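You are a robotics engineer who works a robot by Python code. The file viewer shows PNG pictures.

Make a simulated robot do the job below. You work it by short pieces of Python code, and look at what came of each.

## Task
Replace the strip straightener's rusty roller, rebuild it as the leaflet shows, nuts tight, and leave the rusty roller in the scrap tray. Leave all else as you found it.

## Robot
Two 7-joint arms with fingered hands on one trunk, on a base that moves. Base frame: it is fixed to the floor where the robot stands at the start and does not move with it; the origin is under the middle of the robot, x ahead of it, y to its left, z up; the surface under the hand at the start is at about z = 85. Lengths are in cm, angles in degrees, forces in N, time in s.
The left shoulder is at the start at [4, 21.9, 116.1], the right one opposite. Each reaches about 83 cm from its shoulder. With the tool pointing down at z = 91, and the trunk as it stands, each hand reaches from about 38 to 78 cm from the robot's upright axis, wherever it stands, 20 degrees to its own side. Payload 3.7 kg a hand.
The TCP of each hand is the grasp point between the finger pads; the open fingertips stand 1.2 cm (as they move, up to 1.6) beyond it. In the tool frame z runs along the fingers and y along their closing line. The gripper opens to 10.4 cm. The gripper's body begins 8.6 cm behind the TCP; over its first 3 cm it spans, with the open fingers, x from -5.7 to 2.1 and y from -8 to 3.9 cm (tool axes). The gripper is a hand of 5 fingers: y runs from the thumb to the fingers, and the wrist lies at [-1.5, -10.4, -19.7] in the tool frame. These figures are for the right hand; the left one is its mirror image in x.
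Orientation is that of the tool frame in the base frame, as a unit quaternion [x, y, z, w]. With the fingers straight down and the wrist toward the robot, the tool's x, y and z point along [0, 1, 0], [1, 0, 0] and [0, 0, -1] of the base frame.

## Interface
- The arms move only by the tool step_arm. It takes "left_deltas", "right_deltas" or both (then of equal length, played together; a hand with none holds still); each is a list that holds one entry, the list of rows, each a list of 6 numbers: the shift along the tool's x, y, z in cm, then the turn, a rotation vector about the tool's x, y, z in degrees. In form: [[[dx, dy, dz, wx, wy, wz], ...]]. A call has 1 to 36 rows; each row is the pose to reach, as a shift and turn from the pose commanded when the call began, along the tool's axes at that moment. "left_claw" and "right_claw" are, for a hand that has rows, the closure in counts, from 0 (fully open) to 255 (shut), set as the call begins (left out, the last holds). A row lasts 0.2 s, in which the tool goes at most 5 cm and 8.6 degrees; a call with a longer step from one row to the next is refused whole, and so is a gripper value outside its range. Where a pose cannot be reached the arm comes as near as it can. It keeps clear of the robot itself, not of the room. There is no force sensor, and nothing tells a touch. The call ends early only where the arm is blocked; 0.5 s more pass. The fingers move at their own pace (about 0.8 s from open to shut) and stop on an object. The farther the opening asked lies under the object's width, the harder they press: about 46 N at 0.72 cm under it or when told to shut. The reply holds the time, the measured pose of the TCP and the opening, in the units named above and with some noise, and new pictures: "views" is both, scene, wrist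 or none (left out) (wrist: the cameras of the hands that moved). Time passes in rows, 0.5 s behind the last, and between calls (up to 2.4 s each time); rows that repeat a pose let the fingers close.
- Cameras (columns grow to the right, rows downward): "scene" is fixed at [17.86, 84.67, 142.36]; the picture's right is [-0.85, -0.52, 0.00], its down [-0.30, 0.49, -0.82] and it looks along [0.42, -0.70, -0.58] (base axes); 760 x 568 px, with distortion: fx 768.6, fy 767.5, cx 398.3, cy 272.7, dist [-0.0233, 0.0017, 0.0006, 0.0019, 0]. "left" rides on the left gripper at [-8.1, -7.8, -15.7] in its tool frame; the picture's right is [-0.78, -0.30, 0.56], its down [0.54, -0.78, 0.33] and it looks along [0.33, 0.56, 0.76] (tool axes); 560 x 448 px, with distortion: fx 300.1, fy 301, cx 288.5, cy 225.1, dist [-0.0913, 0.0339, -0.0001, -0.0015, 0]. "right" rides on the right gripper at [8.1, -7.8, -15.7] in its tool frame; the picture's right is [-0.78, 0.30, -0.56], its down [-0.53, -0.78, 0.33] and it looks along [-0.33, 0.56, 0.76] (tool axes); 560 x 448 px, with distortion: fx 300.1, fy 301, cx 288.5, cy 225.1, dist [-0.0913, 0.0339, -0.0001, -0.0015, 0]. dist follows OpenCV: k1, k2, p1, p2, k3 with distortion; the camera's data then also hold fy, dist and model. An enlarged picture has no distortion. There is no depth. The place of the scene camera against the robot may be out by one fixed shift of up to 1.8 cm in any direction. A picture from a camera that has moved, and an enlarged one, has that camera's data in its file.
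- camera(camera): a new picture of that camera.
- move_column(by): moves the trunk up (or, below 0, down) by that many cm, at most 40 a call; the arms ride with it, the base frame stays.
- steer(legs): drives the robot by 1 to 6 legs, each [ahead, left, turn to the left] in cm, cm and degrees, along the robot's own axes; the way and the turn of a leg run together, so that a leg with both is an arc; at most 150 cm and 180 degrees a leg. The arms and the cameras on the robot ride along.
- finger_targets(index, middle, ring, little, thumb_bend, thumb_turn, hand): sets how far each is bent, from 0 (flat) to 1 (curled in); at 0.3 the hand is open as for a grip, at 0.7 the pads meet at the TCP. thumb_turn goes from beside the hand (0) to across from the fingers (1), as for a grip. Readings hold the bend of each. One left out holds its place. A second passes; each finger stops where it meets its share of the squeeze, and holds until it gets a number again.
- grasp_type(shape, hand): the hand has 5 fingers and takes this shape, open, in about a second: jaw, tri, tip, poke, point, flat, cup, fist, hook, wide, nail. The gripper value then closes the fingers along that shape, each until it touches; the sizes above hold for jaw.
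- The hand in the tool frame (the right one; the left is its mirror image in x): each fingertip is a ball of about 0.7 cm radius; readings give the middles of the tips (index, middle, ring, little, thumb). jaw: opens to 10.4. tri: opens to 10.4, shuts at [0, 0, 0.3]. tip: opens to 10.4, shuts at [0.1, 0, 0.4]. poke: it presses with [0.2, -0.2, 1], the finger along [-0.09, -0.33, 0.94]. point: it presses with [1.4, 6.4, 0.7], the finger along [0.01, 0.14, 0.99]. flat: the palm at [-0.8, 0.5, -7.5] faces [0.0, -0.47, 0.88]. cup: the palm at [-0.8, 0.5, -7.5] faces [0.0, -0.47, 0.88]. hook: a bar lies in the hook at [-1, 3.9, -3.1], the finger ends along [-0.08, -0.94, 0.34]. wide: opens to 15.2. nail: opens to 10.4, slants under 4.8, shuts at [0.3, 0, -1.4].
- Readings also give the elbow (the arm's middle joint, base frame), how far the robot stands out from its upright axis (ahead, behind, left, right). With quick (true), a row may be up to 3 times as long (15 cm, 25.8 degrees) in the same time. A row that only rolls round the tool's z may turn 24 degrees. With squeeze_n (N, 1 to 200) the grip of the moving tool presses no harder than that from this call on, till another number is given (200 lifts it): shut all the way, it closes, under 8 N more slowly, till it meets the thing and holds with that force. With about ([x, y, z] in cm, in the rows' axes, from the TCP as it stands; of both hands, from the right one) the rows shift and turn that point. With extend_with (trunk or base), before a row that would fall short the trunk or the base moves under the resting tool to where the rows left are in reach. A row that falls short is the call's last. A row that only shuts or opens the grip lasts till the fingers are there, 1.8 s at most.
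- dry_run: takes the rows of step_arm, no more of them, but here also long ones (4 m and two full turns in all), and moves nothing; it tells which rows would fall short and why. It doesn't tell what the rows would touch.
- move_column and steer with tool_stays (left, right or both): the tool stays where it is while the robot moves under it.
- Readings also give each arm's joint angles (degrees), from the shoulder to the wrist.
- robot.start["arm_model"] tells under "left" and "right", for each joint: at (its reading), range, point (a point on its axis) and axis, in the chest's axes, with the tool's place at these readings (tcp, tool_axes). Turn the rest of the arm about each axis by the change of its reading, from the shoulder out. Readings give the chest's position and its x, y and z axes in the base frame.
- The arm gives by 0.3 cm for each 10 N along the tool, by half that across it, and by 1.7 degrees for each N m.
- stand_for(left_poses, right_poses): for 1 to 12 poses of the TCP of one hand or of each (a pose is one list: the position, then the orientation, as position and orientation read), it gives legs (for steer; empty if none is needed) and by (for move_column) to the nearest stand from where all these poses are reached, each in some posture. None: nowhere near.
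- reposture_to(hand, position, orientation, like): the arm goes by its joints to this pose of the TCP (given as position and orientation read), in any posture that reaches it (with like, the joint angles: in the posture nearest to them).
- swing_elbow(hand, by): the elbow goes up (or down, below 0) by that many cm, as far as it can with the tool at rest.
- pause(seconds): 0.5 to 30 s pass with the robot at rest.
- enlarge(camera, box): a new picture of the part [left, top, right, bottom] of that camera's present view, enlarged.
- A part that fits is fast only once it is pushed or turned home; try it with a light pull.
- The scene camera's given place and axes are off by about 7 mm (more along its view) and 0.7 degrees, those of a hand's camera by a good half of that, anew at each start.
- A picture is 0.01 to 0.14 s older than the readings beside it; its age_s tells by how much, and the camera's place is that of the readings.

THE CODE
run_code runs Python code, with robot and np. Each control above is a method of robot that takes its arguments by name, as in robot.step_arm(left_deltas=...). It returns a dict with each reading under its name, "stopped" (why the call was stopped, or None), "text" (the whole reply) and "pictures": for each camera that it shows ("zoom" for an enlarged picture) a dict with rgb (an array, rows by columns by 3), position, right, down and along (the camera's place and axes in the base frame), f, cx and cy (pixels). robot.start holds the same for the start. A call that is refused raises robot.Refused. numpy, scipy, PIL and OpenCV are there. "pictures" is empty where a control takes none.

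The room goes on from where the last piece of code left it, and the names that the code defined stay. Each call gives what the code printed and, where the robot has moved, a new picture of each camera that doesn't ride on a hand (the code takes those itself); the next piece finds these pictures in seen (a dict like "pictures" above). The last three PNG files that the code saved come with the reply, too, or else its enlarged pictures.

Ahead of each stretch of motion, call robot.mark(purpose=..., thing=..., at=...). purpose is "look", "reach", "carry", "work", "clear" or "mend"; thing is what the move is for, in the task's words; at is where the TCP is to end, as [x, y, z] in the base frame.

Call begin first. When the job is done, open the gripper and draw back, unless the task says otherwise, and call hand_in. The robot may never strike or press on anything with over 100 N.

Request:
begin()

```text
The code runs in /workdir/runs/start0.
time_s: 0.0
left_position: [33.67, 36.47, 113.58]
left_orientation: [0.708, 0.706, -0.001, 0.0]
left_opening: 10.38
left_shape: jaw
left_bend: [0.3, 0.3, 0.3, 0.3, 0.3, 0.97]
left_fingertips: [[-0.59, 5.81, 0.29], [1.08, 5.83, 0.36], [2.81, 6.03, -0.01], [4.31, 5.7, -1.9], [-0.04, -5.95, 0.2]]
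left_joint angles: [-1.3, 88.1, 44.5, 128.2, 92.6, -95.8, 37.0]
left_elbow: [5.48, 53.51, 116.44]
right_position: [49.03, 3.8, 97.97]
right_orientation: [0.707, 0.708, -0.001, -0.001]
right_opening: 10.37
right_shape: jaw
right_bend: [0.3, 0.3, 0.3, 0.3, 0.3, 0.97]
right_fingertips: [[0.51, 5.79, 0.28], [-1.1, 5.9, 0.46], [-2.77, 5.88, -0.06], [-4.35, 5.76, -1.89], [-0.01, -5.98, 0.22]]
right_joint angles: [43.5, -16.1, -32.6, 100.7, -10.8, -114.7, 30.3]
right_elbow: [25.94, -12.27, 95.32]
trunk travel left (down, up): [-39.8, 7.4]
robot x, y, heading: [-0.24, 0.3, -0.3]
stands out: [56.7, 34.6, 60.6, 28.3]
chest position: [0.09, 0.27, 116.05]
chest axes: [[1.0, 0.0, -0.0012], [0.0, 1.0, -0.0024], [0.0012, 0.0024, 1.0]]
at 0 s; pictures: scene
```

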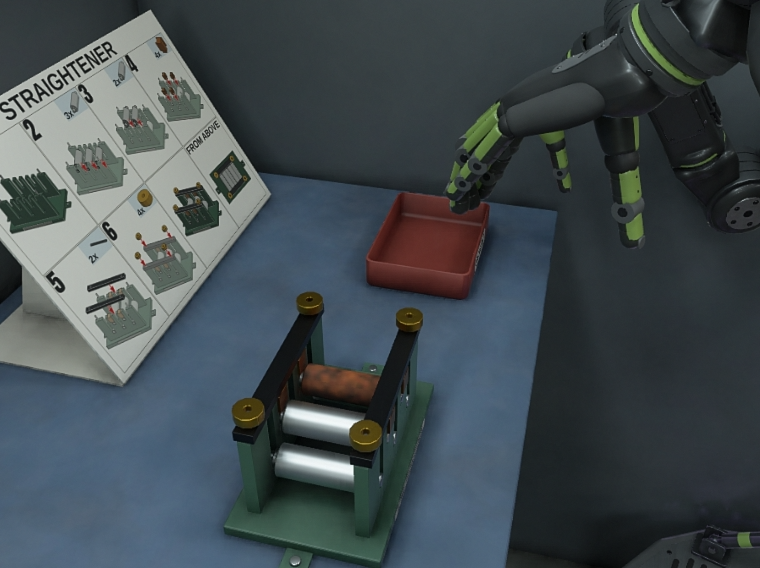

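```python
from PIL import Image
import json
print(robot.start.keys())
print(robot.start['arm_model'])
def save(p,name):
    Image.fromarray(p['rgb']).save(name)
r=robot.enlarge(camera='scene',box=[0,0,290,390]); save(r['pictures']['zoom'],'a.png')
print({k:v for k,v in r['pictures']['zoom'].items() if k!='rgb'}, r['pictures']['zoom']['rgb'].shape)
r=robot.camera(camera='left'); save(r['pictures']['left'],'b.png');print({k:v for k,v in r['pictures']['left'].items() if k!='rgb'})
r=robot.camera(camera='right'); save(r['pictures']['right'],'c.png');print({k:v for k,v in r['pictures']['right'].items() if k!='rgb'})
```

```text
dict_keys(['stopped', 'text', 'time_s', 'left_position', 'left_orientation', 'left_opening', 'left_shape', 'left_bend', 'left_fingertips', 'left_joint angles', 'left_elbow', 'right_position', 'right_orientation', 'right_opening', 'right_shape', 'right_bend', 'right_fingertips', 'right_joint angles', 'right_elbow', 'trunk travel left (down, up)', 'robot x, y, heading', 'stands out', 'chest position', 'chest axes', 'pictures', 'arm_model'])
{'left': {'at': [-1.3, 88.13, 44.5, 128.23, 92.63, -95.8, 37.04], 'range': [[-66.0, 170.0], [-23.0, 147.0], [-147.0, 147.0], [2.0, 144.0], [-164.0, 164.0], [-115.0, 115.0], [-172.0, 172.0]], 'point': [[3.87, 14.78, 0.1], [3.87, 21.63, 0.12], [3.86, 31.14, -0.17], [5.3, 53.38, 0.53], [11.57, 49.34, 6.55], [22.96, 37.35, 17.63], [26.28, 37.37, 13.25]], 'axis': [[0.0, -1.0, -0.0024], [0.9998, 0.0001, -0.0215], [0.0007, -0.9995, 0.0302], [0.6854, -0.0215, -0.7278], [-0.5724, 0.6019, -0.5569], [-0.481, -0.7965, -0.3664], [-0.6028, -0.0029, 0.7979]], 'slides': [False, False, False, False, False, False, False], 'tcp': [33.43, 35.93, -2.08], 'tool_axes': [[0.0006, 1.0, 0.0041], [1.0, -0.0006, 0.0012], [0.0012, 0.0041, -1.0]]},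 'right': {'at': [43.49, -16.08, -32.63, 100.75, -10.8, -114.67, 30.29], 'range': [[-66.0, 170.0], [-23.0, 147.0], [-147.0, 147.0], [2.0, 144.0], [-164.0, 164.0], [-115.0, 115.0], [-172.0, 172.0]], 'point': [[3.87, -15.34, 0.03], [3.87, -22.2, 0.01], [10.17, -19.54, -6.61], [25.89, -12.32, -20.68], [30.89, -7.31, -14.22], [38.35, 1.75, 1.86], [41.67, 1.77, -2.53]], 'axis': [[0.0, -1.0, -0.0024], [-0.7247, 0.0017, -0.6891], [0.6621, 0.2788, -0.6956], [0.5515, -0.8097, 0.2005], [0.375, 0.4554, 0.8075], [0.4022, -0.8647, 0.3009], [0.6026, 0.0026, -0.7981]], 'slides': [False, False, False, False, False, False, False], 'tcp': [48.82, 3.32, -17.85], 'tool_axes': [[0.0003, 1.0, 0.0035], [1.0, -0.0004, 0.0009], [0.0009, 0.0035, -1.0]]}}
{'position': array([ 17.86,  84.67, 142.36]), 'right': array([-0.8538, -0.5207,  0.    ]), 'down': array([-0.3008,  0.4932, -0.8163]), 'along': array([ 0.425 , -0.6969, -0.5776]), 'f': 1106.6, 'cx': 581.5, 'cy': 397.9, 'age_s': 0.056} (568, 760, 3)
{'position': array([ 26.06,  28.45, 129.36]), 'right': array([-0.2965, -0.7761, -0.5566]), 'down': array([-0.7767,  0.5351, -0.3323]), 'along': array([ 0.5557,  0.3338, -0.7615]), 'f': 300.1, 'cx': 288.5, 'cy': 225.1, 'fy': 301.0, 'dist': array([-0.0913,  0.0339, -0.0001, -0.0015,  0.    ]), 'model': 'radial', 'age_s': 0.02}
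{'position': array([ 41.19,  11.96, 113.66]), 'right': array([ 0.2964, -0.7752,  0.5579]), 'down': array([-0.7777, -0.535 , -0.3303]), 'along': array([ 0.5544, -0.3359, -0.7614]), 'f': 300.1, 'cx': 288.5, 'cy': 225.1, 'fy': 301.0, 'dist': array([-0.0913,  0.0339, -0.0001, -0.0015,  0.    ]), 'model': 'radial', 'age_s': 0.034}
at 0 s; pictures: a.png, b.png, c.png
```

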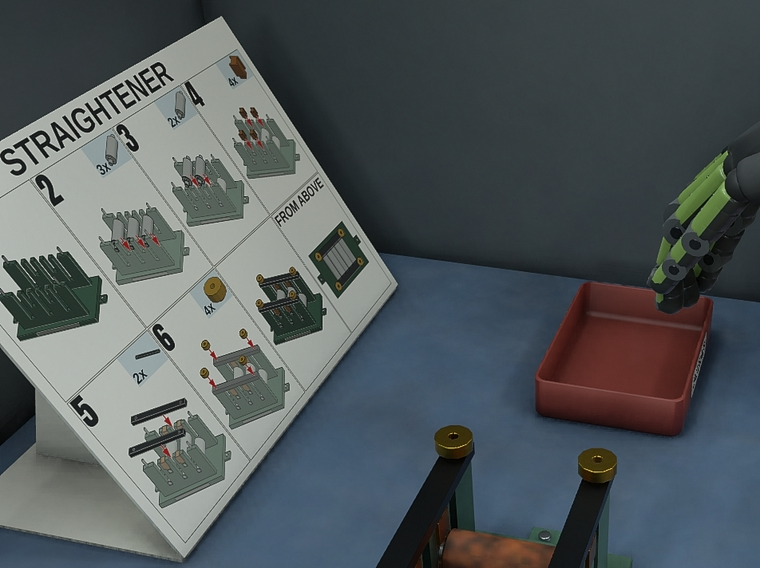

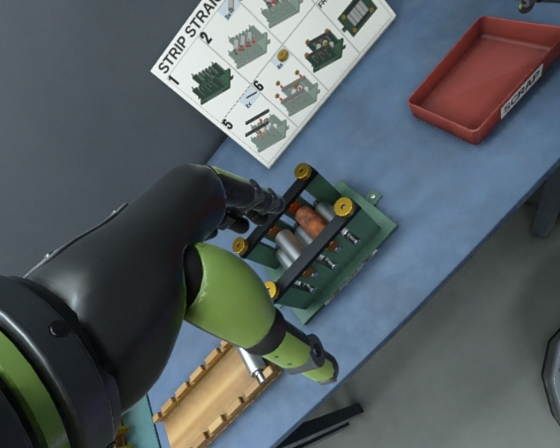

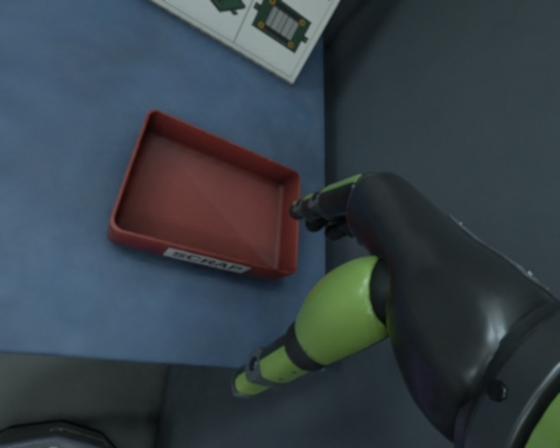

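```python
def zoom(cam,box,name):
    r=robot.enlarge(camera=cam,box=box); p=r['pictures']['zoom']; save(p,name); return p
z1=zoom('scene',[0,90,140,240],'a.png')
z2=zoom('scene',[100,20,270,240],'b.png')
z3=zoom('scene',[40,190,220,360],'c.png')
```

```text
at 0 s; pictures: a.png, b.png, c.png
```

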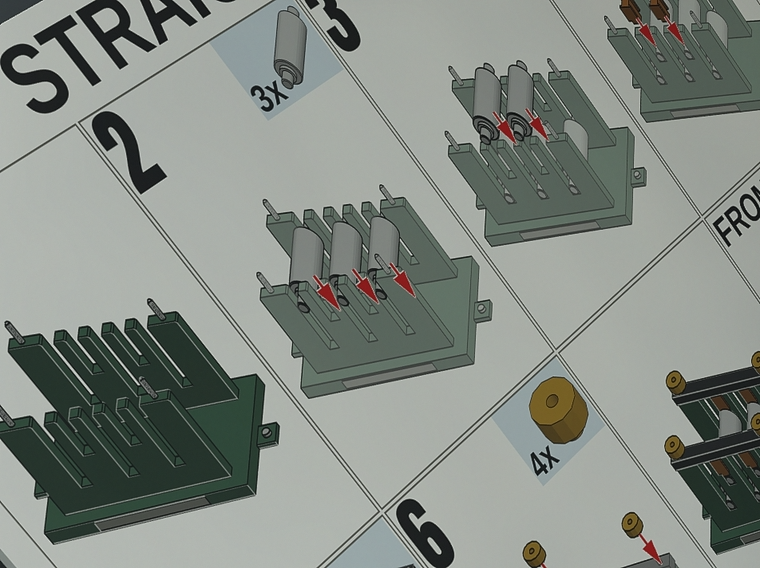

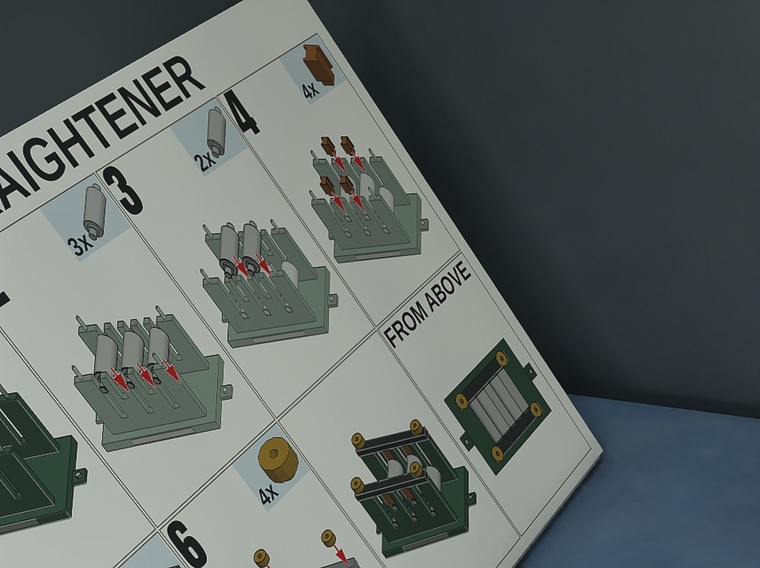

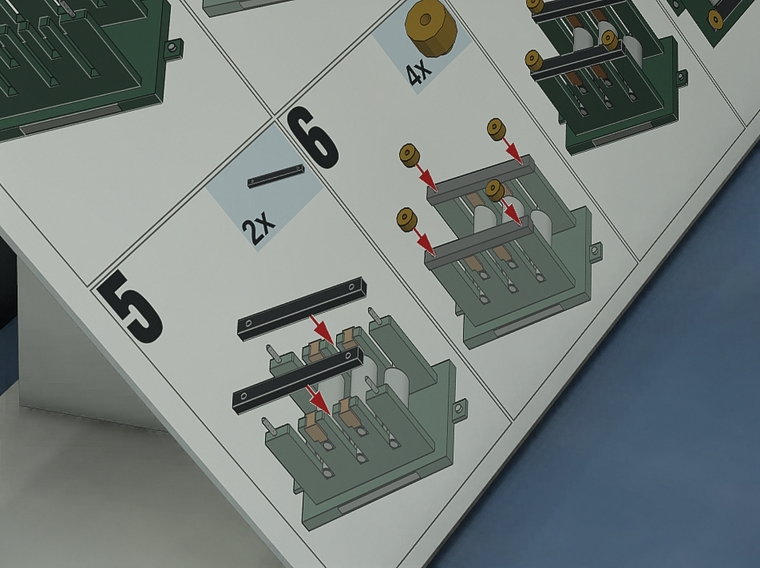

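```python
z4=zoom('scene',[200,280,460,568],'a.png')
z5=zoom('left',[220,150,410,330],'b.png')
z6=zoom('left',[100,310,300,448],'c.png')
```

```text
at 0 s; pictures: a.png, b.png, c.png
```

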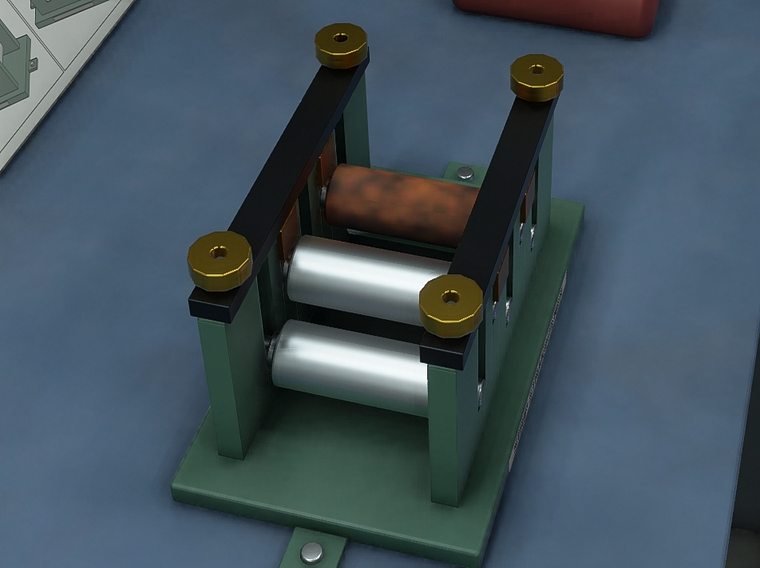

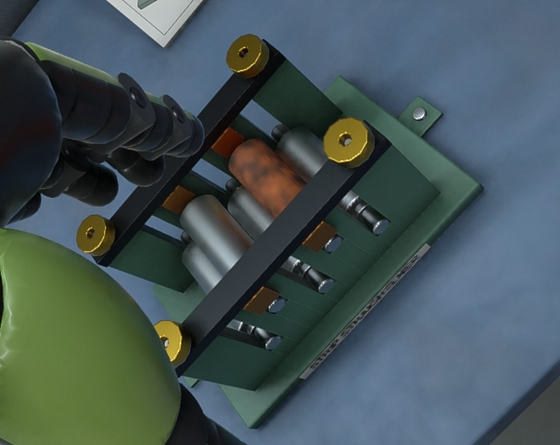

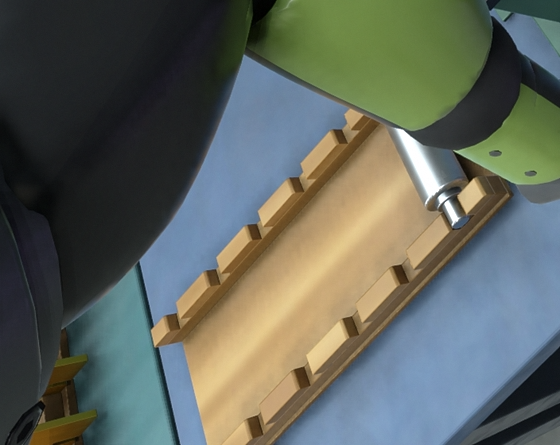

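```python
z7=zoom('scene',[215,380,305,470],'a.png')
z8=zoom('scene',[330,370,440,490],'b.png')
z9=zoom('left',[90,370,180,448],'c.png')
```

```text
at 0 s; pictures: a.png, b.png, c.png
```

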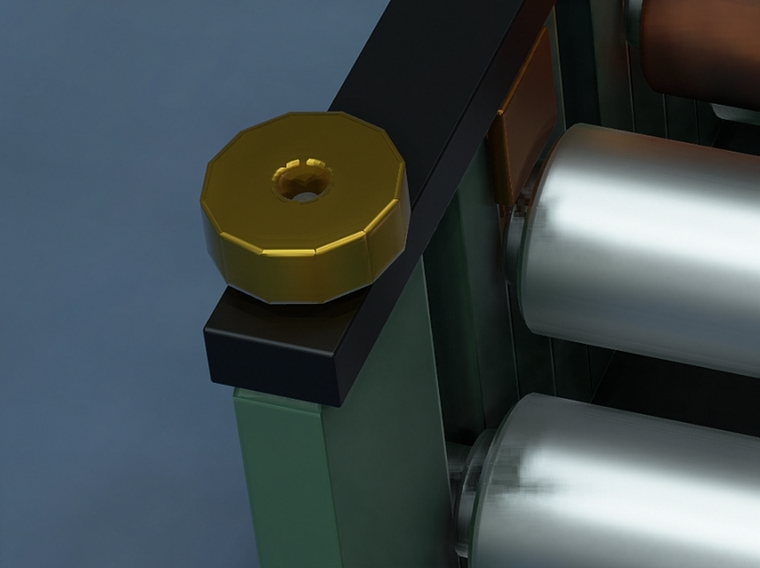

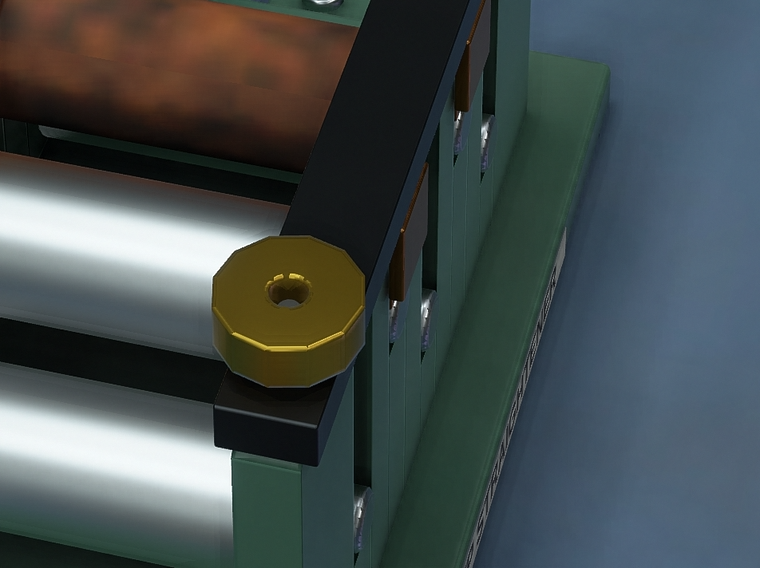

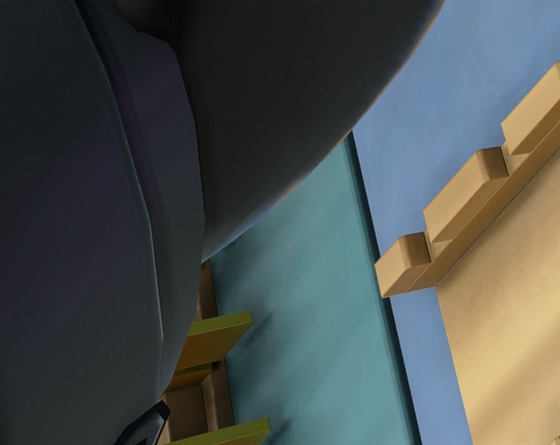

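```python
z10=zoom('scene',[140,28,215,130],'a.png')
z11=zoom('scene',[75,265,165,355],'b.png')
z12=zoom('left',[275,190,365,280],'c.png')
```

```text
at 0 s; pictures: a.png, b.png, c.png
```

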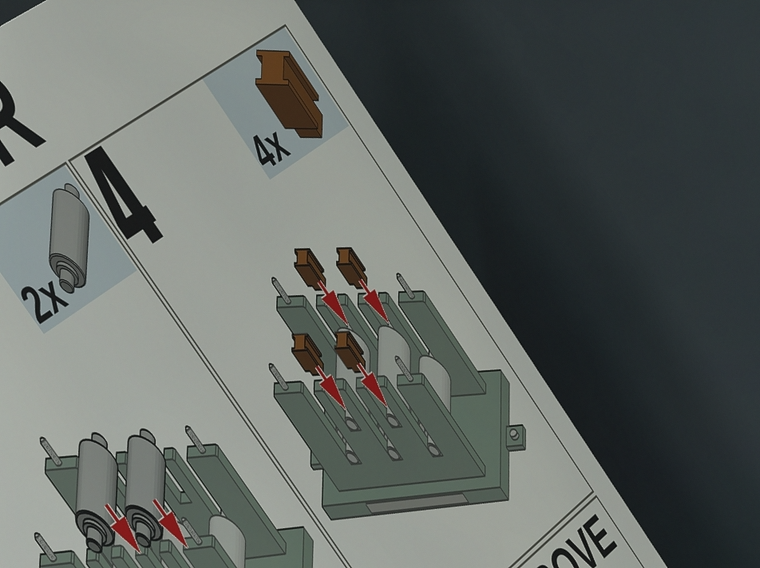

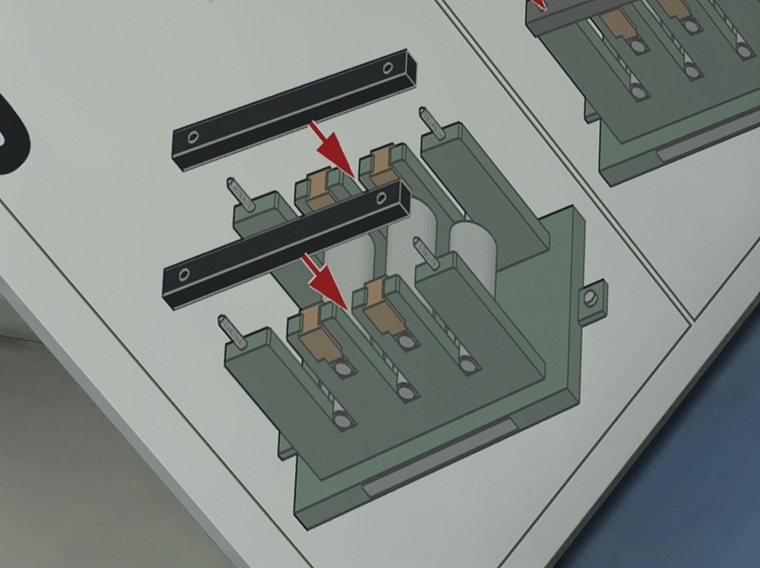

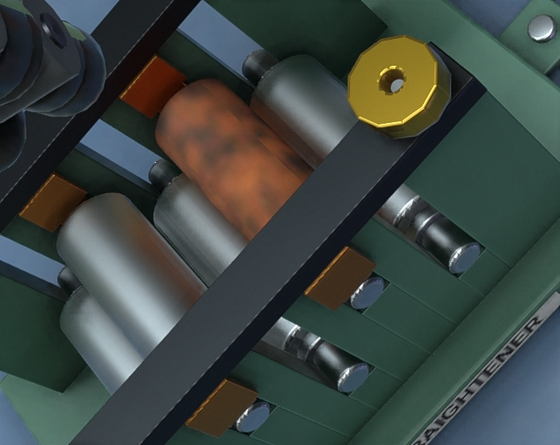

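```python
import cv2
from scipy.spatial.transform import Rotation as Rot
def ray(p,uv):
    u,v=uv
    f=p['f']; fy=p.get('fy',f)
    if 'dist' in p and p['dist'] is not None:
        K=np.array([[f,0,p['cx']],[0,fy,p['cy']],[0,0,1]])
        x,y=cv2.undistortPointsIter(np.array([[[u,v]]],float),K,np.array(p['dist'],float),None,None,(3,50,1e-9))[0,0]
    else:
        x=(u-p['cx'])/f; y=(v-p['cy'])/fy
    d=np.array(p['along'])+x*np.array(p['right'])+y*np.array(p['down'])
    return np.array(p['position'],float), d/np.linalg.norm(d)
def proj(p,X):
    X=np.atleast_2d(np.array(X,float))-np.array(p['position'])
    M=np.linalg.inv(np.array([p['right'],p['down'],p['along']]).T)
    c=X@M.T
    x=c[:,0]/c[:,2]; y=c[:,1]/c[:,2]
    if 'dist' in p and p['dist'] is not None:
        k1,k2,p1,p2,k3=p['dist']; r2=x*x+y*y
        s=1+k1*r2+k2*r2*r2+k3*r2**3
        x,y=x*s+2*p1*x*y+p2*(r2+2*x*x), y*s+p1*(r2+2*y*y)+2*p2*x*y
    return np.stack([p['cx']+p['f']*x,p['cy']+p.get('fy',p['f'])*y],1)
def tri(*obs):
    A=np.zeros((3,3));b=np.zeros(3);R=[]
    for p,uv in obs:
        o,d=ray(p,uv); M=np.eye(3)-np.outer(d,d);A+=M;b+=M@o;R.append((o,M))
    X=np.linalg.solve(A,b)
    return X,[float(np.linalg.norm(M@(X-o))) for o,M in R]
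def onz(p,uv,z):
    o,d=ray(p,uv); return o+d*(z-o[2])/d[2]
np.set_printoptions(precision=2,suppress=True,linewidth=150)
pairs={'nutFarR':((341,38),(243,52)),'nutNearR':((537,69),(345,138)),'nutFarL':((220,253),(92,233)),'nutNearL':((451,297),(165,342)),
'screwR':((465,173),(419,114)),'baseNearR':((585,204),(484,187)),'baseNearL':((480,556),(254,426))}
for k,(a,b) in pairs.items():
    print(k,*tri((z4,a),(z5,b)))
L0=robot.camera(camera='left')['pictures']['left'];R0=robot.camera(camera='right')['pictures']['right'];S0=robot.camera(camera='scene')['pictures']['scene']
for name,p,pts in [('L',L0,[(408,100),(476,137),(482,17),(241,350),(262,380),(153,416),(283,372),(165,448),(268,168),(396,15),(560,168),(340,385)]),('R',R0,[(152,112),(109,232),(298,174),(296,277),(0,352),(230,366),(325,100),(325,360),(293,83)]),('S',S0,[(557,210),(503,568),(270,175),(124,385),(271,196),(0,360)])]:
    for uv in pts: print(name,uv,onz(p,uv,85),onz(p,uv,88))
```

```text
nutFarR [56.93 37.66 96.52] [0.18266952051958088, 0.18266952051958935]
nutNearR [47.35 34.6  96.46] [0.25732541933094655, 0.2573254193309427]
nutFarL [52.41 52.24 96.27] [0.13882190485661114, 0.13882190485662174]
nutNearL [42.78 49.19 96.23] [0.2119752389808434, 0.2119752389808497]
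screwR [53.76 31.57 84.13] [0.19571734321529635, 0.19571734321529816]
baseNearR [46.45 30.56 84.43] [0.12220304959015986, 0.12220304959018585]
baseNearL [39.93 51.85 84.  ] [0.26099227578248324, 0.26099227578247347]
L (408, 100) [66.16 17.26 85.  ] [63.45 18.01 88.  ]
L (476, 137) [52.05 13.92 85.  ] [50.29 14.9  88.  ]
L (482, 17) [71.56 -0.78 85.  ] [68.48  1.19 88.  ]
L (241, 350) [41.11 65.82 85.  ] [40.09 63.29 88.  ]
L (262, 380) [34.73 62.75 85.  ] [34.14 60.43 88.  ]
L (153, 416) [37.15 93.47 85.  ] [36.4  89.07 88.  ]
L (283, 372) [34.48 58.19 85.  ] [33.91 56.18 88.  ]
L (165, 448) [30.51 90.21 85.  ] [30.21 86.03 88.  ]
L (268, 168) [74.7  47.61 85.  ] [71.41 46.31 88.  ]
L (396, 15) [87.79  7.07 85.  ] [83.61  8.51 88.  ]
L (560, 168) [41.44  9.64 85.  ] [40.4  10.91 88.  ]
L (340, 385) [29.43 49.27 85.  ] [29.2  47.86 88.  ]
R (152, 112) [64.15 19.42 85.  ] [61.74 18.64 88.  ]
R (109, 232) [50.31 15.26 85.  ] [49.35 14.91 88.  ]
R (298, 174) [70.22  0.73 85.  ] [67.18  1.9  88.  ]
R (296, 277) [56.41 -4.   85.  ] [54.82 -2.33 88.  ]
R (0, 352) [39.33 16.12 85.  ] [39.53 15.68 88.  ]
R (230, 366) [44.62 -0.22 85.  ] [44.26  1.06 88.  ]
R (325, 100) [88.9   1.28 85.  ] [83.9  2.4 88. ]
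R (325, 360) [ 49.21 -11.05  85.  ] [48.37 -8.64 88.  ]
R (293, 83) [86.25  7.59 85.  ] [81.53  8.05 88.  ]
S (557, 210) [ 48.55 -10.18  85.  ] [46.94 -5.22 88.  ]
S (503, 568) [30.24 47.55 85.  ] [29.59 49.49 88.  ]
S (270, 175) [91.3   3.18 85.  ] [87.46  7.44 88.  ]
S (124, 385) [74.37 48.68 85.  ] [71.41 50.57 88.  ]
S (271, 196) [86.9   8.34 85.  ] [83.29 12.33 88.  ]
S (0, 360) [89.42 53.22 85.  ] [85.68 54.86 88.  ]
at 0 s; pictures: none, as the robot has not moved
```

```python
def zoom_at(cam,X,w,name=None,base=None):
    p=base if base is not None else robot.camera(camera=cam)['pictures'][cam]
    u,v=proj(p,X)[0]
    H,W=p['rgb'].shape[:2]
    h=w*H/W
    l=min(max(u-w/2,0),W-w); t=min(max(v-h/2,0),H-h)
    q=robot.enlarge(camera=cam,box=[int(round(l)),int(round(t)),int(round(l+w)),int(round(t+h))])['pictures']['zoom']
    if name: save(q,name)
    return q
sA=zoom_at('scene',[55.8,41,94],128,'a.png')
sB=zoom_at('scene',[47,37,94],128,'b.png')
sC=zoom_at('scene',[52,51,92.5],128,'c.png')
for q in (sA,sB,sC): print({k:v for k,v in q.items() if k!='rgb'})
```

```text
{'position': array([ 17.86,  84.67, 142.36]), 'right': array([-0.85, -0.52,  0.  ]), 'down': array([-0.3 ,  0.49, -0.82]), 'along': array([ 0.42, -0.7 , -0.58]), 'f': 4535.5, 'cx': 967.3, 'cy': -114.3, 'age_s': 0.056}
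{'position': array([ 17.86,  84.67, 142.36]), 'right': array([-0.85, -0.52,  0.  ]), 'down': array([-0.3 ,  0.49, -0.82]), 'along': array([ 0.42, -0.7 , -0.58]), 'f': 4539.5, 'cx': 382.1, 'cy': -161.5, 'age_s': 0.056}
{'position': array([ 17.86,  84.67, 142.36]), 'right': array([-0.85, -0.52,  0.  ]), 'down': array([-0.3 ,  0.49, -0.82]), 'along': array([ 0.42, -0.7 , -0.58]), 'f': 4511.6, 'cx': 1165.5, 'cy': -648.7, 'age_s': 0.056}
at 0 s; pictures: a.png, b.png, c.png
```

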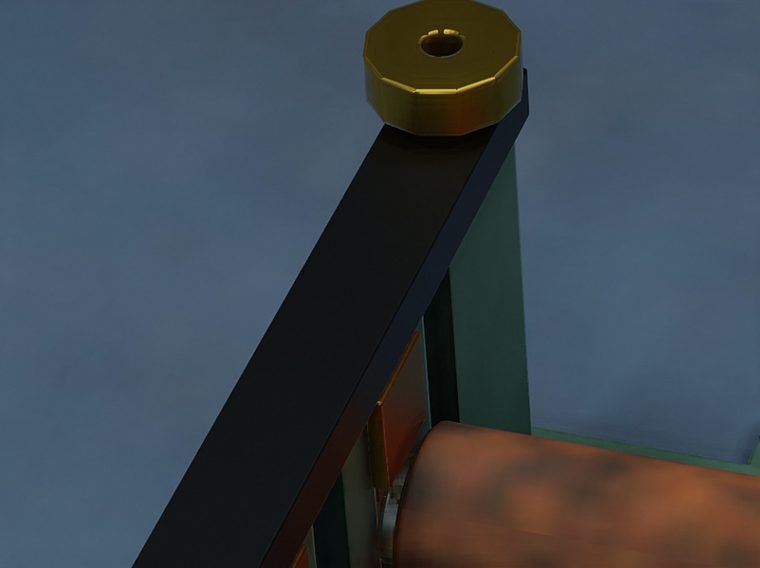

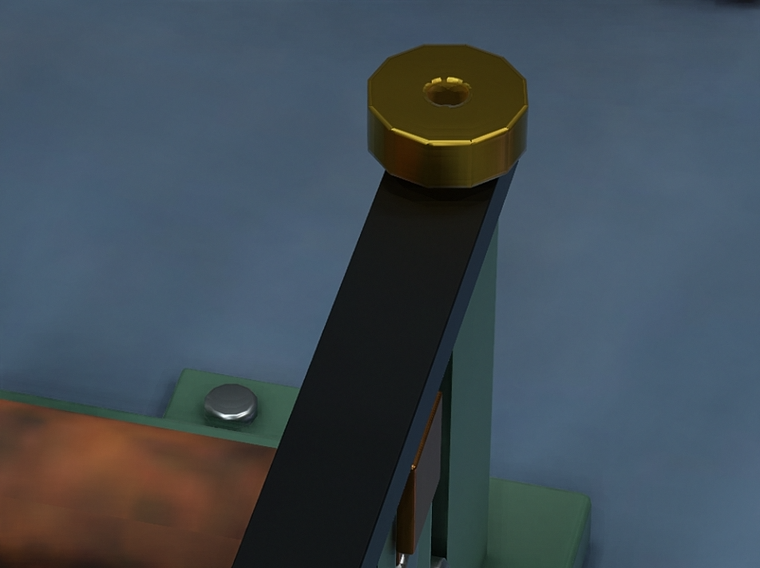

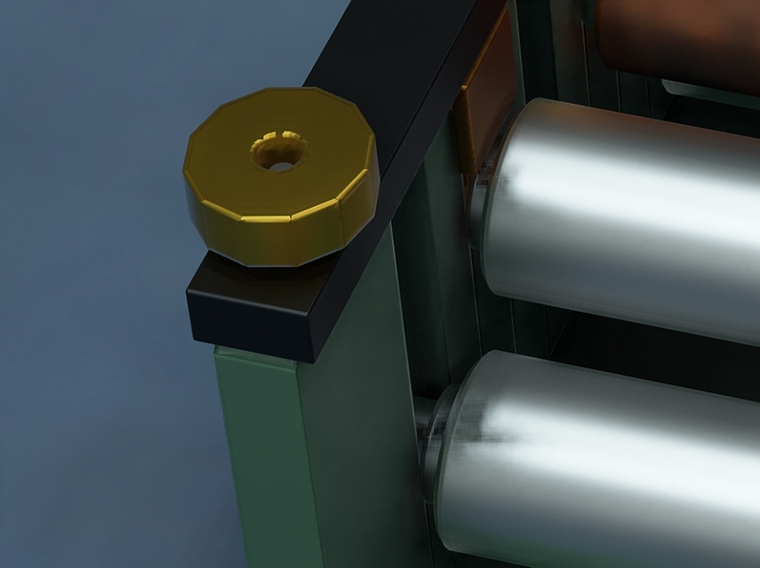

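```python
sD=zoom_at('scene',[43,49,92],128,'a.png')
lA=zoom_at('left',[56,40,93],94,'b.png')
lB=zoom_at('left',[44,46,90],94,'c.png')
```

```text
at 0 s; pictures: a.png, b.png, c.png
```

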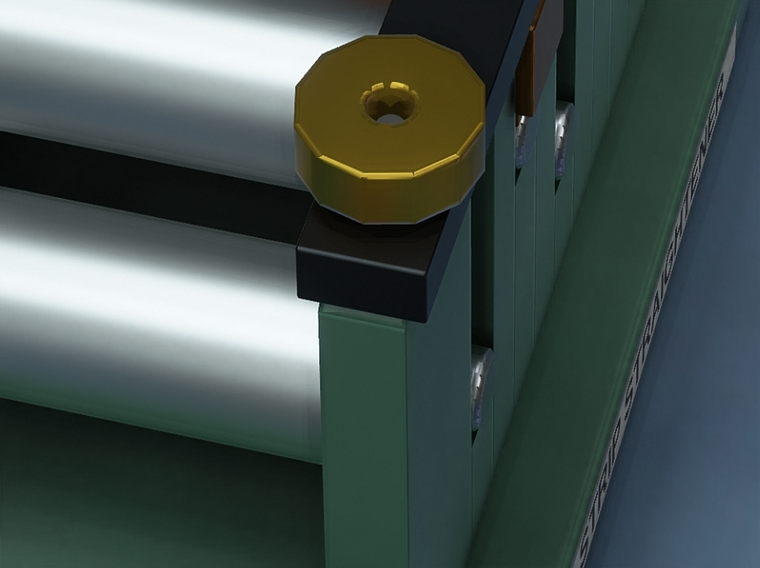

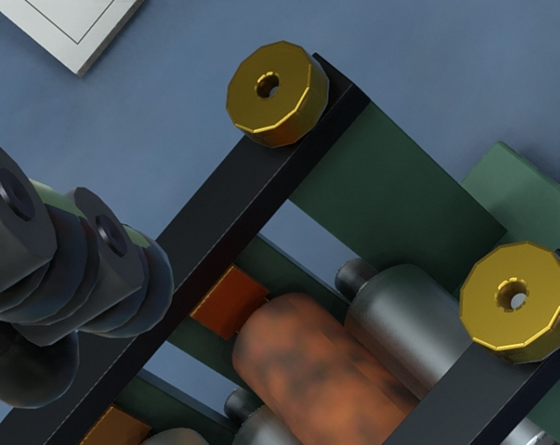

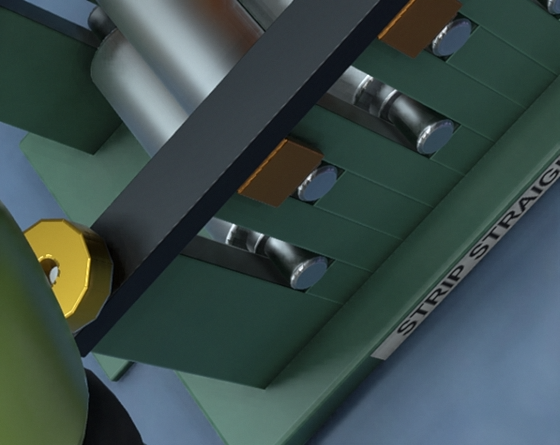

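```python
from scipy.optimize import least_squares
def T_of(pos,quat):
    T=np.eye(4);T[:3,:3]=Rot.from_quat(quat).as_matrix();T[:3,3]=pos;return T
def corr(p,c):
    # c: 3 shift (camera axes), 3 rotvec deg (camera axes)
    q=dict(p); R=np.array([p['right'],p['down'],p['along']]).T
    U,_,Vt=np.linalg.svd(R); R=U@Vt
    q['position']=np.array(p['position'])+R@np.array(c[:3])
    R2=R@Rot.from_rotvec(np.radians(c[3:6])).as_matrix()
    q['right'],q['down'],q['along']=R2.T
    return q
P0=dict(cx=49.87,cy=43.42,yaw=17.6,zn=96.4,A=5.05,B=7.65,bw=0.8,bl=8.8,zbt=94.8,zbb=93.9,pt=0.6,pl=8.5,zb=84.2,p=2.4,zu=90.5,zl=87.5,pin=5.7,fw=0.9,fo=0.85,zf=91.5,ba=7,bb=11)
def M2W(P,a,b,z):
    c,s=np.cos(np.radians(P['yaw'])),np.sin(np.radians(P['yaw']))
    return np.array([P['cx']+c*a-s*b,P['cy']+s*a+c*b,z])
obs=[]
def O(pic,cam,uv,expr,w=1): obs.append((pic,cam,uv,expr,w))
O(sA,'s',(441.5,44),'A,-B,zn');O(sB,'s',(447.5,93),'-A,-B,zn');O(sC,'s',(279,152.5),'A,B,zn');O(sD,'s',(389.5,104),'-A,B,zn')
O(sA,'s',(527,69),'A-bw,-bl,zbt');O(sA,'s',(529,113),'A-bw,-bl,zbb')
O(sC,'s',(187,290),'A+bw,bl,zbt');O(sC,'s',(308,314),'A-bw,bl,zbt');O(sC,'s',(193,340),'A+bw,bl,zbb');O(sC,'s',(314,363),'A-bw,bl,zbb')
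O(sD,'s',(297,248),'-A+bw,bl,zbt');O(sD,'s',(427,272),'-A-bw,bl,zbt');O(sD,'s',(298,296),'-A+bw,bl,zbb');O(sD,'s',(427,322),'-A-bw,bl,zbb')
O(sA,'s',(388,492),'A-fo,-p+fw,zf');O(sB,'s',(413,553),'-A-fo,-p+fw,zf');O(sC,'s',(473,173),'A-fo,p+fw,zf');O(sD,'s',(532,116),'-A-fo,p+fw,zf')
O(sB,'s',(591,495),'-ba,-bb,zb',.5)
O(z4,'s',(172,487),'ba,bb,zb',.5);O(z4,'s',(480,556),'-ba,bb,zb',.5)
O(z4,'s',(219,456),'A+pt,pl,zb');O(z4,'s',(243,460),'A-pt,pl,zb');O(z4,'s',(432,501),'-A+pt,pl,zb');O(z4,'s',(456,506),'-A-pt,pl,zb')
O(lA,'l',(267.5,85.5),'A,-B,zn');O(lA,'l',(511,294),'-A,-B,zn');O(z5,'l',(92,233),'A,B,zn')
O(lA,'l',(316,53),'A+bw,-bl,zbt');O(lA,'l',(368,99),'A-bw,-bl,zbb');O(lA,'l',(268,293),'A-fo,-p-fw,zf');O(lA,'l',(228,342),'A-fo,-p+fw,zf')
O(lA,'l',(508,232),'A-pt,-pl,zb');O(lA,'l',(501,141),'ba,-bb,zb',.5)
O(lB,'l',(266,388),'-A-pt,pl,zb');O(lB,'l',(95,153),'A-pt,pl,zb');O(lB,'l',(308,273),'-pin,2*p,zl');O(lB,'l',(318,183),'-pin,p,zu');O(lB,'l',(435,137),'-pin,0,zl');O(lB,'l',(453,37),'-pin,-p,zu')
O(lB,'l',(277,207),'-A-fo,p+fw,zf');O(lB,'l',(322,154),'-A-fo,p-fw,zf')
O(z12,'l',(464,258),'-pin,-2*p,zl');O(z12,'l',(368,293),'-pin,-p,zu');O(z12,'l',(353,378),'-pin,0,zl');O(z12,'l',(254,416),'-pin,p,zu')
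O(z12,'l',(486,89),'-A-bw,-bl,zbb');O(z12,'l',(394,78),'-A,-B,zn')
O(z5,'l',(484,187),'-ba,-bb,zb',.5);O(z5,'l',(440,192),'-A-pt,-pl,zb')
keys=list(P0)
def unpack(x):
    return dict(zip(keys,x[:len(keys)])),{'s':x[len(keys):len(keys)+6],'l':x[len(keys)+6:len(keys)+12]}
def res(x,verbose=False):
    P,C=unpack(x);r=[]
    for pic,cam,uv,e,w in obs:
        X=M2W(P,*eval(e,{},P)); d=(proj(corr(pic,C[cam]),X)[0]-uv)
        if verbose: print(cam,e,d)
        r+=list(d*w/1.5)
    r+=list(C['s']/[1,1,1.2,.45,.45,.45])+list(C['l']/[.25,.25,.3,.25,.25,.25])
    return np.array(r)
sol=least_squares(res,np.r_[[P0[k] for k in keys],np.zeros(12)],loss='soft_l1')
P,C=unpack(sol.x);res(sol.x,True);print({k:round(v,2) for k,v in P.items()},C)
```

```text
s A,-B,zn [0.58 0.25]
s -A,-B,zn [ 0.3  -0.23]
s A,B,zn [-0.15 -0.1 ]
s -A,B,zn [0.81 0.21]
s A-bw,-bl,zbt [-0.6  -0.31]
s A-bw,-bl,zbb [-0.13  0.7 ]
s A+bw,bl,zbt [-0.98  0.4 ]
s A-bw,bl,zbt [-0.5  0.7]
s A+bw,bl,zbb [ 0.79 -1.38]
s A-bw,bl,zbb [ 0.24 -0.04]
s -A+bw,bl,zbt [-0.35 -0.82]
s -A-bw,bl,zbt [-0.94  1.06]
s -A+bw,bl,zbb [ 0.37 -0.29]
s -A-bw,bl,zbb [-0.4  -0.38]
s A-fo,-p+fw,zf [-0.51 -2.33]
s -A-fo,-p+fw,zf [-0.81  0.8 ]
s A-fo,p+fw,zf [1.51 1.46]
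s -A-fo,p+fw,zf [ 0.32 -0.55]
s -ba,-bb,zb [ 0.06 -1.42]
s ba,bb,zb [-2.01 -1.75]
s -ba,bb,zb [-1.18 -1.12]
s A+pt,pl,zb [ 1.5  -0.55]
s A-pt,pl,zb [-0.06  0.39]
s -A+pt,pl,zb [1.13 1.22]
s -A-pt,pl,zb [0.86 1.44]
l A,-B,zn [0.41 0.18]
l -A,-B,zn [ 0.56 -0.59]
l A,B,zn [-1.37 -0.02]
l A+bw,-bl,zbt [-1.3  -0.86]
l A-bw,-bl,zbb [3.14 1.33]
l A-fo,-p-fw,zf [ 0.98 -1.22]
l A-fo,-p+fw,zf [-0.39 -2.48]
l A-pt,-pl,zb [-0.55  0.91]
l ba,-bb,zb [-2.28 -0.7 ]
l -A-pt,pl,zb [-0.33 -0.13]
l A-pt,pl,zb [0.03 1.08]
l -pin,2*p,zl [ 0.63 -0.27]
l -pin,p,zu [0.36 0.12]
l -pin,0,zl [-0.05 -0.46]
l -pin,-p,zu [-0.68  0.29]
l -A-fo,p+fw,zf [-0.23 -0.91]
l -A-fo,p-fw,zf [1.59 0.98]
l -pin,-2*p,zl [ 0.08 -0.2 ]
l -pin,-p,zu [-0.29  0.2 ]
l -pin,0,zl [-0.07 -0.36]
l -pin,p,zu [-0.26  1.28]
l -A-bw,-bl,zbb [ 0.61 -0.12]
l -A,-B,zn [-3.03  1.06]
l -ba,-bb,zb [-3.93 -3.57]
l -A-pt,-pl,zb [0.18 1.18]
{'cx': np.float64(50.11), 'cy': np.float64(43.67), 'yaw': np.float64(17.66), 'zn': np.float64(96.47), 'A': np.float64(5.03), 'B': np.float64(7.69), 'bw': np.float64(0.9), 'bl': np.float64(9.19), 'zbt': np.float64(95.03), 'zbb': np.float64(94.06), 'pt': np.float64(0.54), 'pl': np.float64(9.18), 'zb': np.float64(84.93), 'p': np.float64(2.56), 'zu': np.float64(90.84), 'zl': np.float64(87.94), 'pin': np.float64(5.67), 'fw': np.float64(0.89), 'fo': np.float64(0.92), 'zf': np.float64(92.1), 'ba': np.float64(7.12), 'bb': np.float64(11.22)} {'s': array([-1.03,  0.05,  0.57,  0.18,  0.35, -0.62]), 'l': array([ 0.01,  0.03, -0.06, -0.06, -0.24,  0.05])}
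at 0 s; pictures: none, as the robot has not moved
```

```python
def draw(pic,polys,name,color=(0,255,0),scale=1):
    im=np.ascontiguousarray(pic['rgb']).copy()
    if scale!=1: im=cv2.resize(im,None,fx=scale,fy=scale,interpolation=cv2.INTER_CUBIC)
    for pl in polys:
        col=color
        if isinstance(pl,tuple): pl,col=pl
        uv=(proj(pic,np.array(pl))+0.5)*scale-0.5
        if len(uv)==1: cv2.circle(im,tuple(np.round(uv[0]*16).astype(int)),40,col,1,cv2.LINE_AA,4)
        else: cv2.polylines(im,[np.round(uv*16).astype(np.int32)],False,col,1,cv2.LINE_AA,4)
    Image.fromarray(im).save(name); return im
th=np.linspace(0,2*np.pi,49)
def circ(c,r): return np.array(c)+np.stack([r*np.cos(th),r*np.sin(th),0*th],1)
def circ_a(a,b,z,r): return np.array([M2W(P,a,b+r*np.cos(t),z+r*np.sin(t)) for t in th])
q=corr(sC,C['s'])
c=M2W(P,P['A'],P['B'],P['zn'])
for uv in [(183,170),(377,137),(267,88),(291,217),(243,217),(360,106),(198,130)]: print(np.linalg.norm(onz(q,uv,P['zn'])-c))
draw(q,[circ(c,1.35),circ(c-[0,0,1.0],1.35),circ(c,0.35),circ_a(3.9,P['p'],P['zu'],1.6),circ_a(3.9,2*P['p'],P['zl'],1.6)],'a.png')
q=corr(z12,C['l'])
draw(q,[circ_a(3.9,P['p'],P['zu'],1.6),circ_a(3.9,-P['p'],P['zu'],1.6),circ_a(-3.9,-P['p'],P['zu'],1.6),circ_a(-3.9,P['p'],P['zu'],1.6),circ_a(-P['pin'],-P['p'],P['zu'],.5)],'b.png')
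AM=robot.start['arm_model']
def fk(side,q,frames=False):
    m=AM[side];T=np.eye(4);pts=[];axs=[]
    for i in range(7):
        ax=np.array(m['axis'][i]);ax=ax/np.linalg.norm(ax);pt=np.array(m['point'][i])
        pts.append(T[:3,:3]@pt+T[:3,3]);axs.append(T[:3,:3]@ax)
        R=Rot.from_rotvec(ax*np.radians(q[i]-m['at'][i])).as_matrix()
        D=np.eye(4);D[:3,:3]=R;D[:3,3]=pt-R@pt;T=T@D
    T0=np.eye(4);T0[:3,:3]=np.array(m['tool_axes']).T;T0[:3,3]=m['tcp']
    return (T@T0,np.array(pts),np.array(axs)) if frames else T@T0
print(fk('left',robot.start['left_joint angles']))
```

```text
1.3215519908771542
1.3607442469573825
1.3173575047185215
1.280402826054821
1.2698002977859066
1.3582604160018619
1.2728620330541889
[[ 0.    1.    0.   33.44]
 [ 1.   -0.    0.   35.95]
 [ 0.    0.   -1.   -2.08]
 [ 0.    0.    0.    1.  ]]
at 0 s; pictures: a.png, b.png
```

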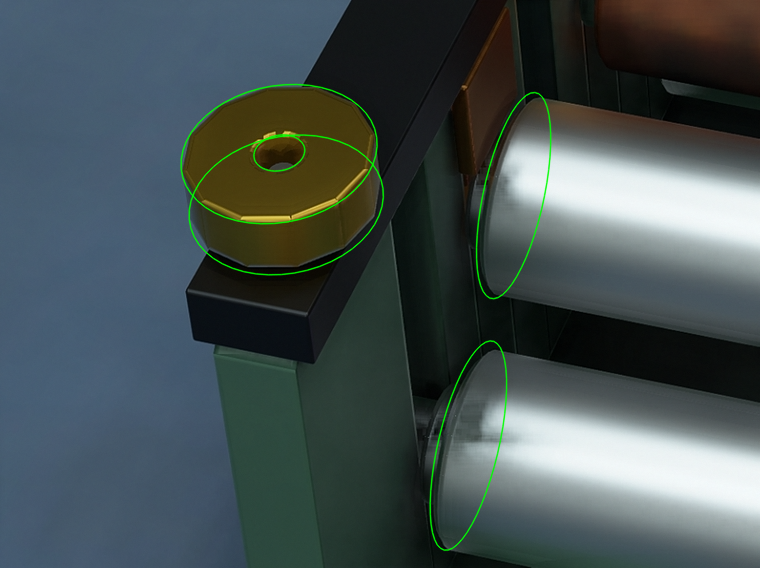

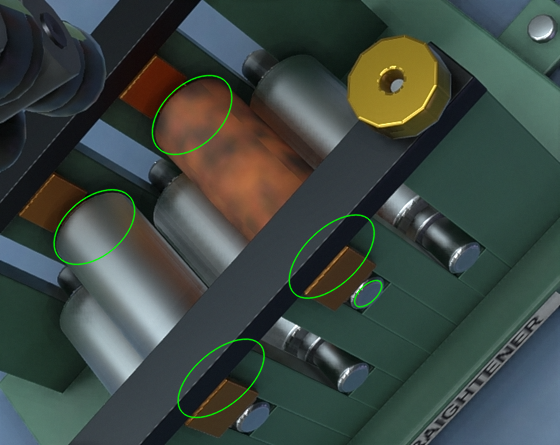

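```python
R00=np.array([[0,1,0],[1,0,0],[0,0,-1.]])
def Rz(d): return Rot.from_euler('z',d,degrees=True).as_matrix()
def pose(p,psi,tilt=0,roll=0):
    T=np.eye(4);T[:3,:3]=Rz(psi)@R00@Rot.from_euler('xy',[tilt,roll],degrees=True).as_matrix();T[:3,3]=p;return T
CMD={s:T_of(robot.start[s+'_position'],robot.start[s+'_orientation']) for s in('left','right')}
def rows_of(T0,Ts):
    out=[]
    for T in Ts:
        D=np.linalg.inv(T0)@T
        out.append([float(v) for v in np.r_[D[:3,3],np.degrees(Rot.from_matrix(D[:3,:3]).as_rotvec())]])
    return out
NUT={'NR':M2W(P,-P['A'],-P['B'],P['zn']),'FR':M2W(P,P['A'],-P['B'],P['zn']),'NL':M2W(P,-P['A'],P['B'],P['zn']),'FL':M2W(P,P['A'],P['B'],P['zn'])}
print(NUT)
for k in ['NR','FL']:
  for sg in (1,-1):
    Ts=[pose(NUT[k]+[0,0,.4],sg*a) for a in range(0,241,15)]
    r=robot.dry_run(left_deltas=[rows_of(CMD['left'],Ts)])
    print(k,sg,r['text'])
print({k:v for k,v in r.items() if k!='text'})
```

```text
{'NR': array([47.65, 34.81, 96.47]), 'FR': array([57.24, 37.87, 96.47]), 'NL': array([42.98, 49.47, 96.47]), 'FL': array([52.57, 52.52, 96.47])}
NR 1 left hand would fall short: row 12 (row 12: joint 3, 7 at its end (1 is at the shoulder); short by 0.1 cm and 11.0 degrees; another posture of the arm reaches the last pose; with extend_with the robot looks for a place from which the rows are in reach)
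left fingertips at the last pose, as now bent (base frame): [[44.2, 30.0, 96.7], [45.6, 29.1, 96.6], [47.0, 28.2, 97.0], [48.5, 27.7, 98.9], [50.5, 39.9, 96.9]]
NR -1 left hand would fall short: row 14, 15 (row 14: joint 3, 7 at its end (1 is at the shoulder); short by 0.2 cm and 10.0 degrees; another posture of the arm reaches the last pose; with extend_with the robot looks for a place from which the rows are in reach)
left fingertips at the last pose, as now bent (base frame): [[45.2, 40.1, 96.8], [43.7, 39.3, 96.7], [42.2, 38.5, 97.1], [41.0, 37.5, 99.0], [50.5, 29.7, 96.9]]
FL 1 left hand would fall short: row 12, 13, 14, 15, 16, 17 (row 12: the arm is stretched; short by 0.2 cm and 17.0 degrees; no clear posture reaches the last pose from here; it does with the base 20.0 cm ahead and 0.0 to the left; with extend_with the robot looks for a place from which the rows are in reach)
left fingertips at the last pose, as now bent (base frame): [[49.1, 47.8, 96.8], [50.5, 46.8, 96.7], [51.9, 45.9, 97.1], [53.4, 45.4, 99.0], [55.4, 57.6, 96.9]]
FL -1 left hand would fall short: row 6, 7, 8, 9, 10, 11, 12, 13, 14, 15 (row 6: the arm is stretched; short by 0.2 cm and 7.0 degrees; another posture of the arm reaches the last pose; with extend_with the robot looks for a place from which the rows are in reach)
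left fingertips at the last pose, as now bent (base frame): [[50.1, 57.8, 96.8], [48.6, 57.0, 96.7], [47.0, 56.3, 97.1], [45.9, 55.2, 99.0], [55.4, 47.4, 96.9]]
{'stopped': None, 'left hand would fall short': 'row 6, 7, 8, 9, 10, 11, 12, 13, 14, 15 (row 6: the arm is stretched; short by 0.2 cm and 7.0 degrees; another posture of the arm reaches the last pose; with extend_with the robot looks for a place from which the rows are in reach)', 'left fingertips at the last pose, as now bent (base frame)': [[50.1, 57.8, 96.8], [48.6, 57.0, 96.7], [47.0, 56.3, 97.1], [45.9, 55.2, 99.0], [55.4, 47.4, 96.9]], 'pictures': {}}
at 0 s; pictures: scene
```

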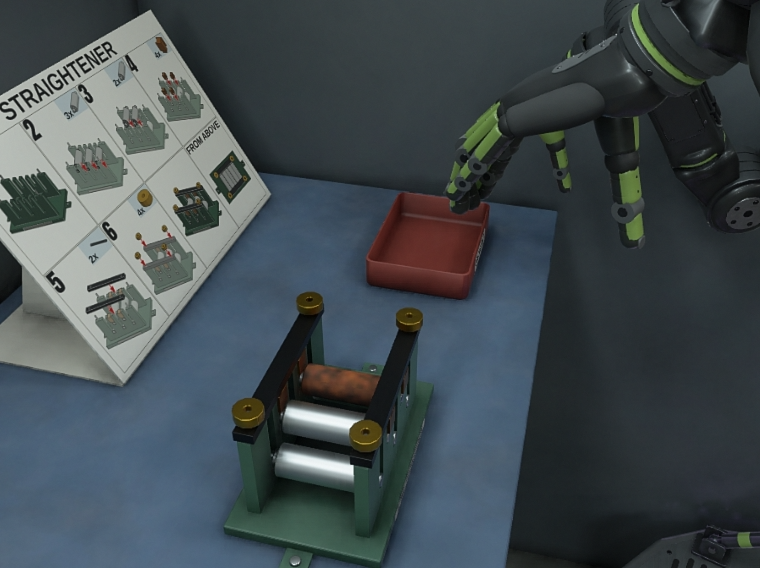

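```python
from scipy.spatial.transform import Slerp
LAST={}
def meas(r,s='left'): return T_of(r[s+'_position'],r[s+'_orientation'])
def psi_of(T): return np.degrees(np.arctan2(T[1,1],T[0,1]))
def rep(r,s='left'):
    Tm=meas(r,s);D=Rot.from_matrix(Tm[:3,:3]@CMD[s][:3,:3].T).as_rotvec()
    print(f"t={r['time_s']} stop={r['stopped']} pos={Tm[:3,3]} psi={psi_of(Tm):.1f} dpos={Tm[:3,3]-CMD[s][:3,3]} drot={np.degrees(D)} open={r[s+'_opening']} q={r[s+'_joint angles']}")
def step(Ts,claw=None,s='left',quiet=False,**kw):
    a={s+'_deltas':[rows_of(CMD[s],Ts)]}
    if claw is not None: a[s+'_claw']=int(claw)
    r=robot.step_arm(**a,**kw);CMD[s]=Ts[-1].copy();LAST['r']=r
    if not quiet: rep(r,s)
    if r['stopped'] or 'short' in r['text']: print(r['text'])
    return r
def path(way,v=4.0,w=8.0,acc=2.5,blend=0.35,nmin=2):
    # way: list of [x,y,z,psi(,tilt,roll)] incl. the start; rounded corners, eased ends
    W=np.array([list(p)+[0]*(6-len(p)) for p in way],float)
    def ln(d): return max(np.linalg.norm(d[:3])/v,np.linalg.norm(d[3:])/w)
    pts=[W[0]]
    for i in range(1,len(W)-1):
        l0,l1=ln(W[i]-W[i-1]),ln(W[i+1]-W[i]);b=blend*min(l0,l1)
        a=W[i]+(W[i-1]-W[i])*b/l0;c=W[i]+(W[i+1]-W[i])*b/l1
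        for t in np.linspace(0,1,12): pts.append((1-t)**2*a+2*t*(1-t)*W[i]+t*t*c)
    pts.append(W[-1]);pts=np.array(pts)
    S=np.r_[0,np.cumsum([ln(d) for d in np.diff(pts,axis=0)])];L=S[-1]
    n=max(nmin,int(np.ceil(L+acc if L>acc else 2*np.sqrt(L*acc))))
    tt=(np.arange(n*20)+.5)/20;vel=np.minimum(1,np.minimum(tt,n-tt)/acc);s=np.cumsum(vel)[19::20];s=s/s[-1]*L
    Q=np.stack([np.interp(s,S,pts[:,j]) for j in range(6)],1)
    return Q
def poses(Q): return [pose(q[:3],*q[3:]) for q in Q]
CUR={'left':np.r_[robot.start['left_position'],0,0,0],'right':np.r_[robot.start['right_position'],0,0,0]}
def go(way,claw=None,s='left',dry=False,kw={},**pk):
    Q=path([CUR[s]]+list(way),**pk)
    if dry:
        idx=np.unique(np.linspace(0,len(Q)-1,min(36,len(Q))).round().astype(int))
        print(len(Q),robot.dry_run(**{s+'_deltas':[rows_of(CMD[s],poses(Q[idx]))]})['text'].split('\n')[0]);return Q
    for i in range(0,len(Q),36):
        r=step(poses(Q[i:i+36]),claw if i==0 else None,s,**kw);CUR[s]=Q[i:i+36][-1].copy()
        if r['stopped']: break
    return r
def cnt(o): return int(round(255*(1-o/10.4)))
n=NUT['NR']
Q=go([[n[0],n[1],101,-100]],dry=True)
robot.mark(purpose='reach',thing='near right nut',at=[n[0],n[1],96.9])
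r=robot.grasp_type(shape='tri',hand='left');print(r['left_fingertips'],r['left_bend'])
r=go([[n[0],n[1],101,-100]],claw=cnt(4.2));print(r['left_fingertips'],r['left_bend'])
L1=robot.camera(camera='left')['pictures']['left'];save(L1,'a.png')
l1=zoom_at('left',n+[0,0,1.5],140,'b.png')
s1=zoom_at('scene',n+[0,0,3],190,'c.png')
```

```text
15 every row is in reach
[[-0.81, 5.82, 0.32], [0.87, 5.91, 0.4], [2.45, -0.76, -4.99], [3.66, -0.98, -5.59], [-0.04, -5.95, 0.2]] [0.31, 0.3, 0.92, 0.92, 0.3, 0.97]
t=5.1 stop=None pos=[ 47.61  34.59 101.18] psi=-99.8 dpos=[-0.04 -0.22  0.18] drot=[-0.02 -0.23  0.24] open=4.21 q=[-57.0, 126.4, 43.9, 71.3, 151.4, -82.6, -98.2]
[[-0.95, 2.78, 0.44], [0.85, 2.86, 0.44], [2.47, -0.66, -5.5], [3.65, -0.84, -6.22], [0.05, -2.92, 0.34]] [0.54, 0.54, 0.95, 0.96, 0.54, 1.0]
at 5 s; pictures: scene, a.png, b.png, c.png
```

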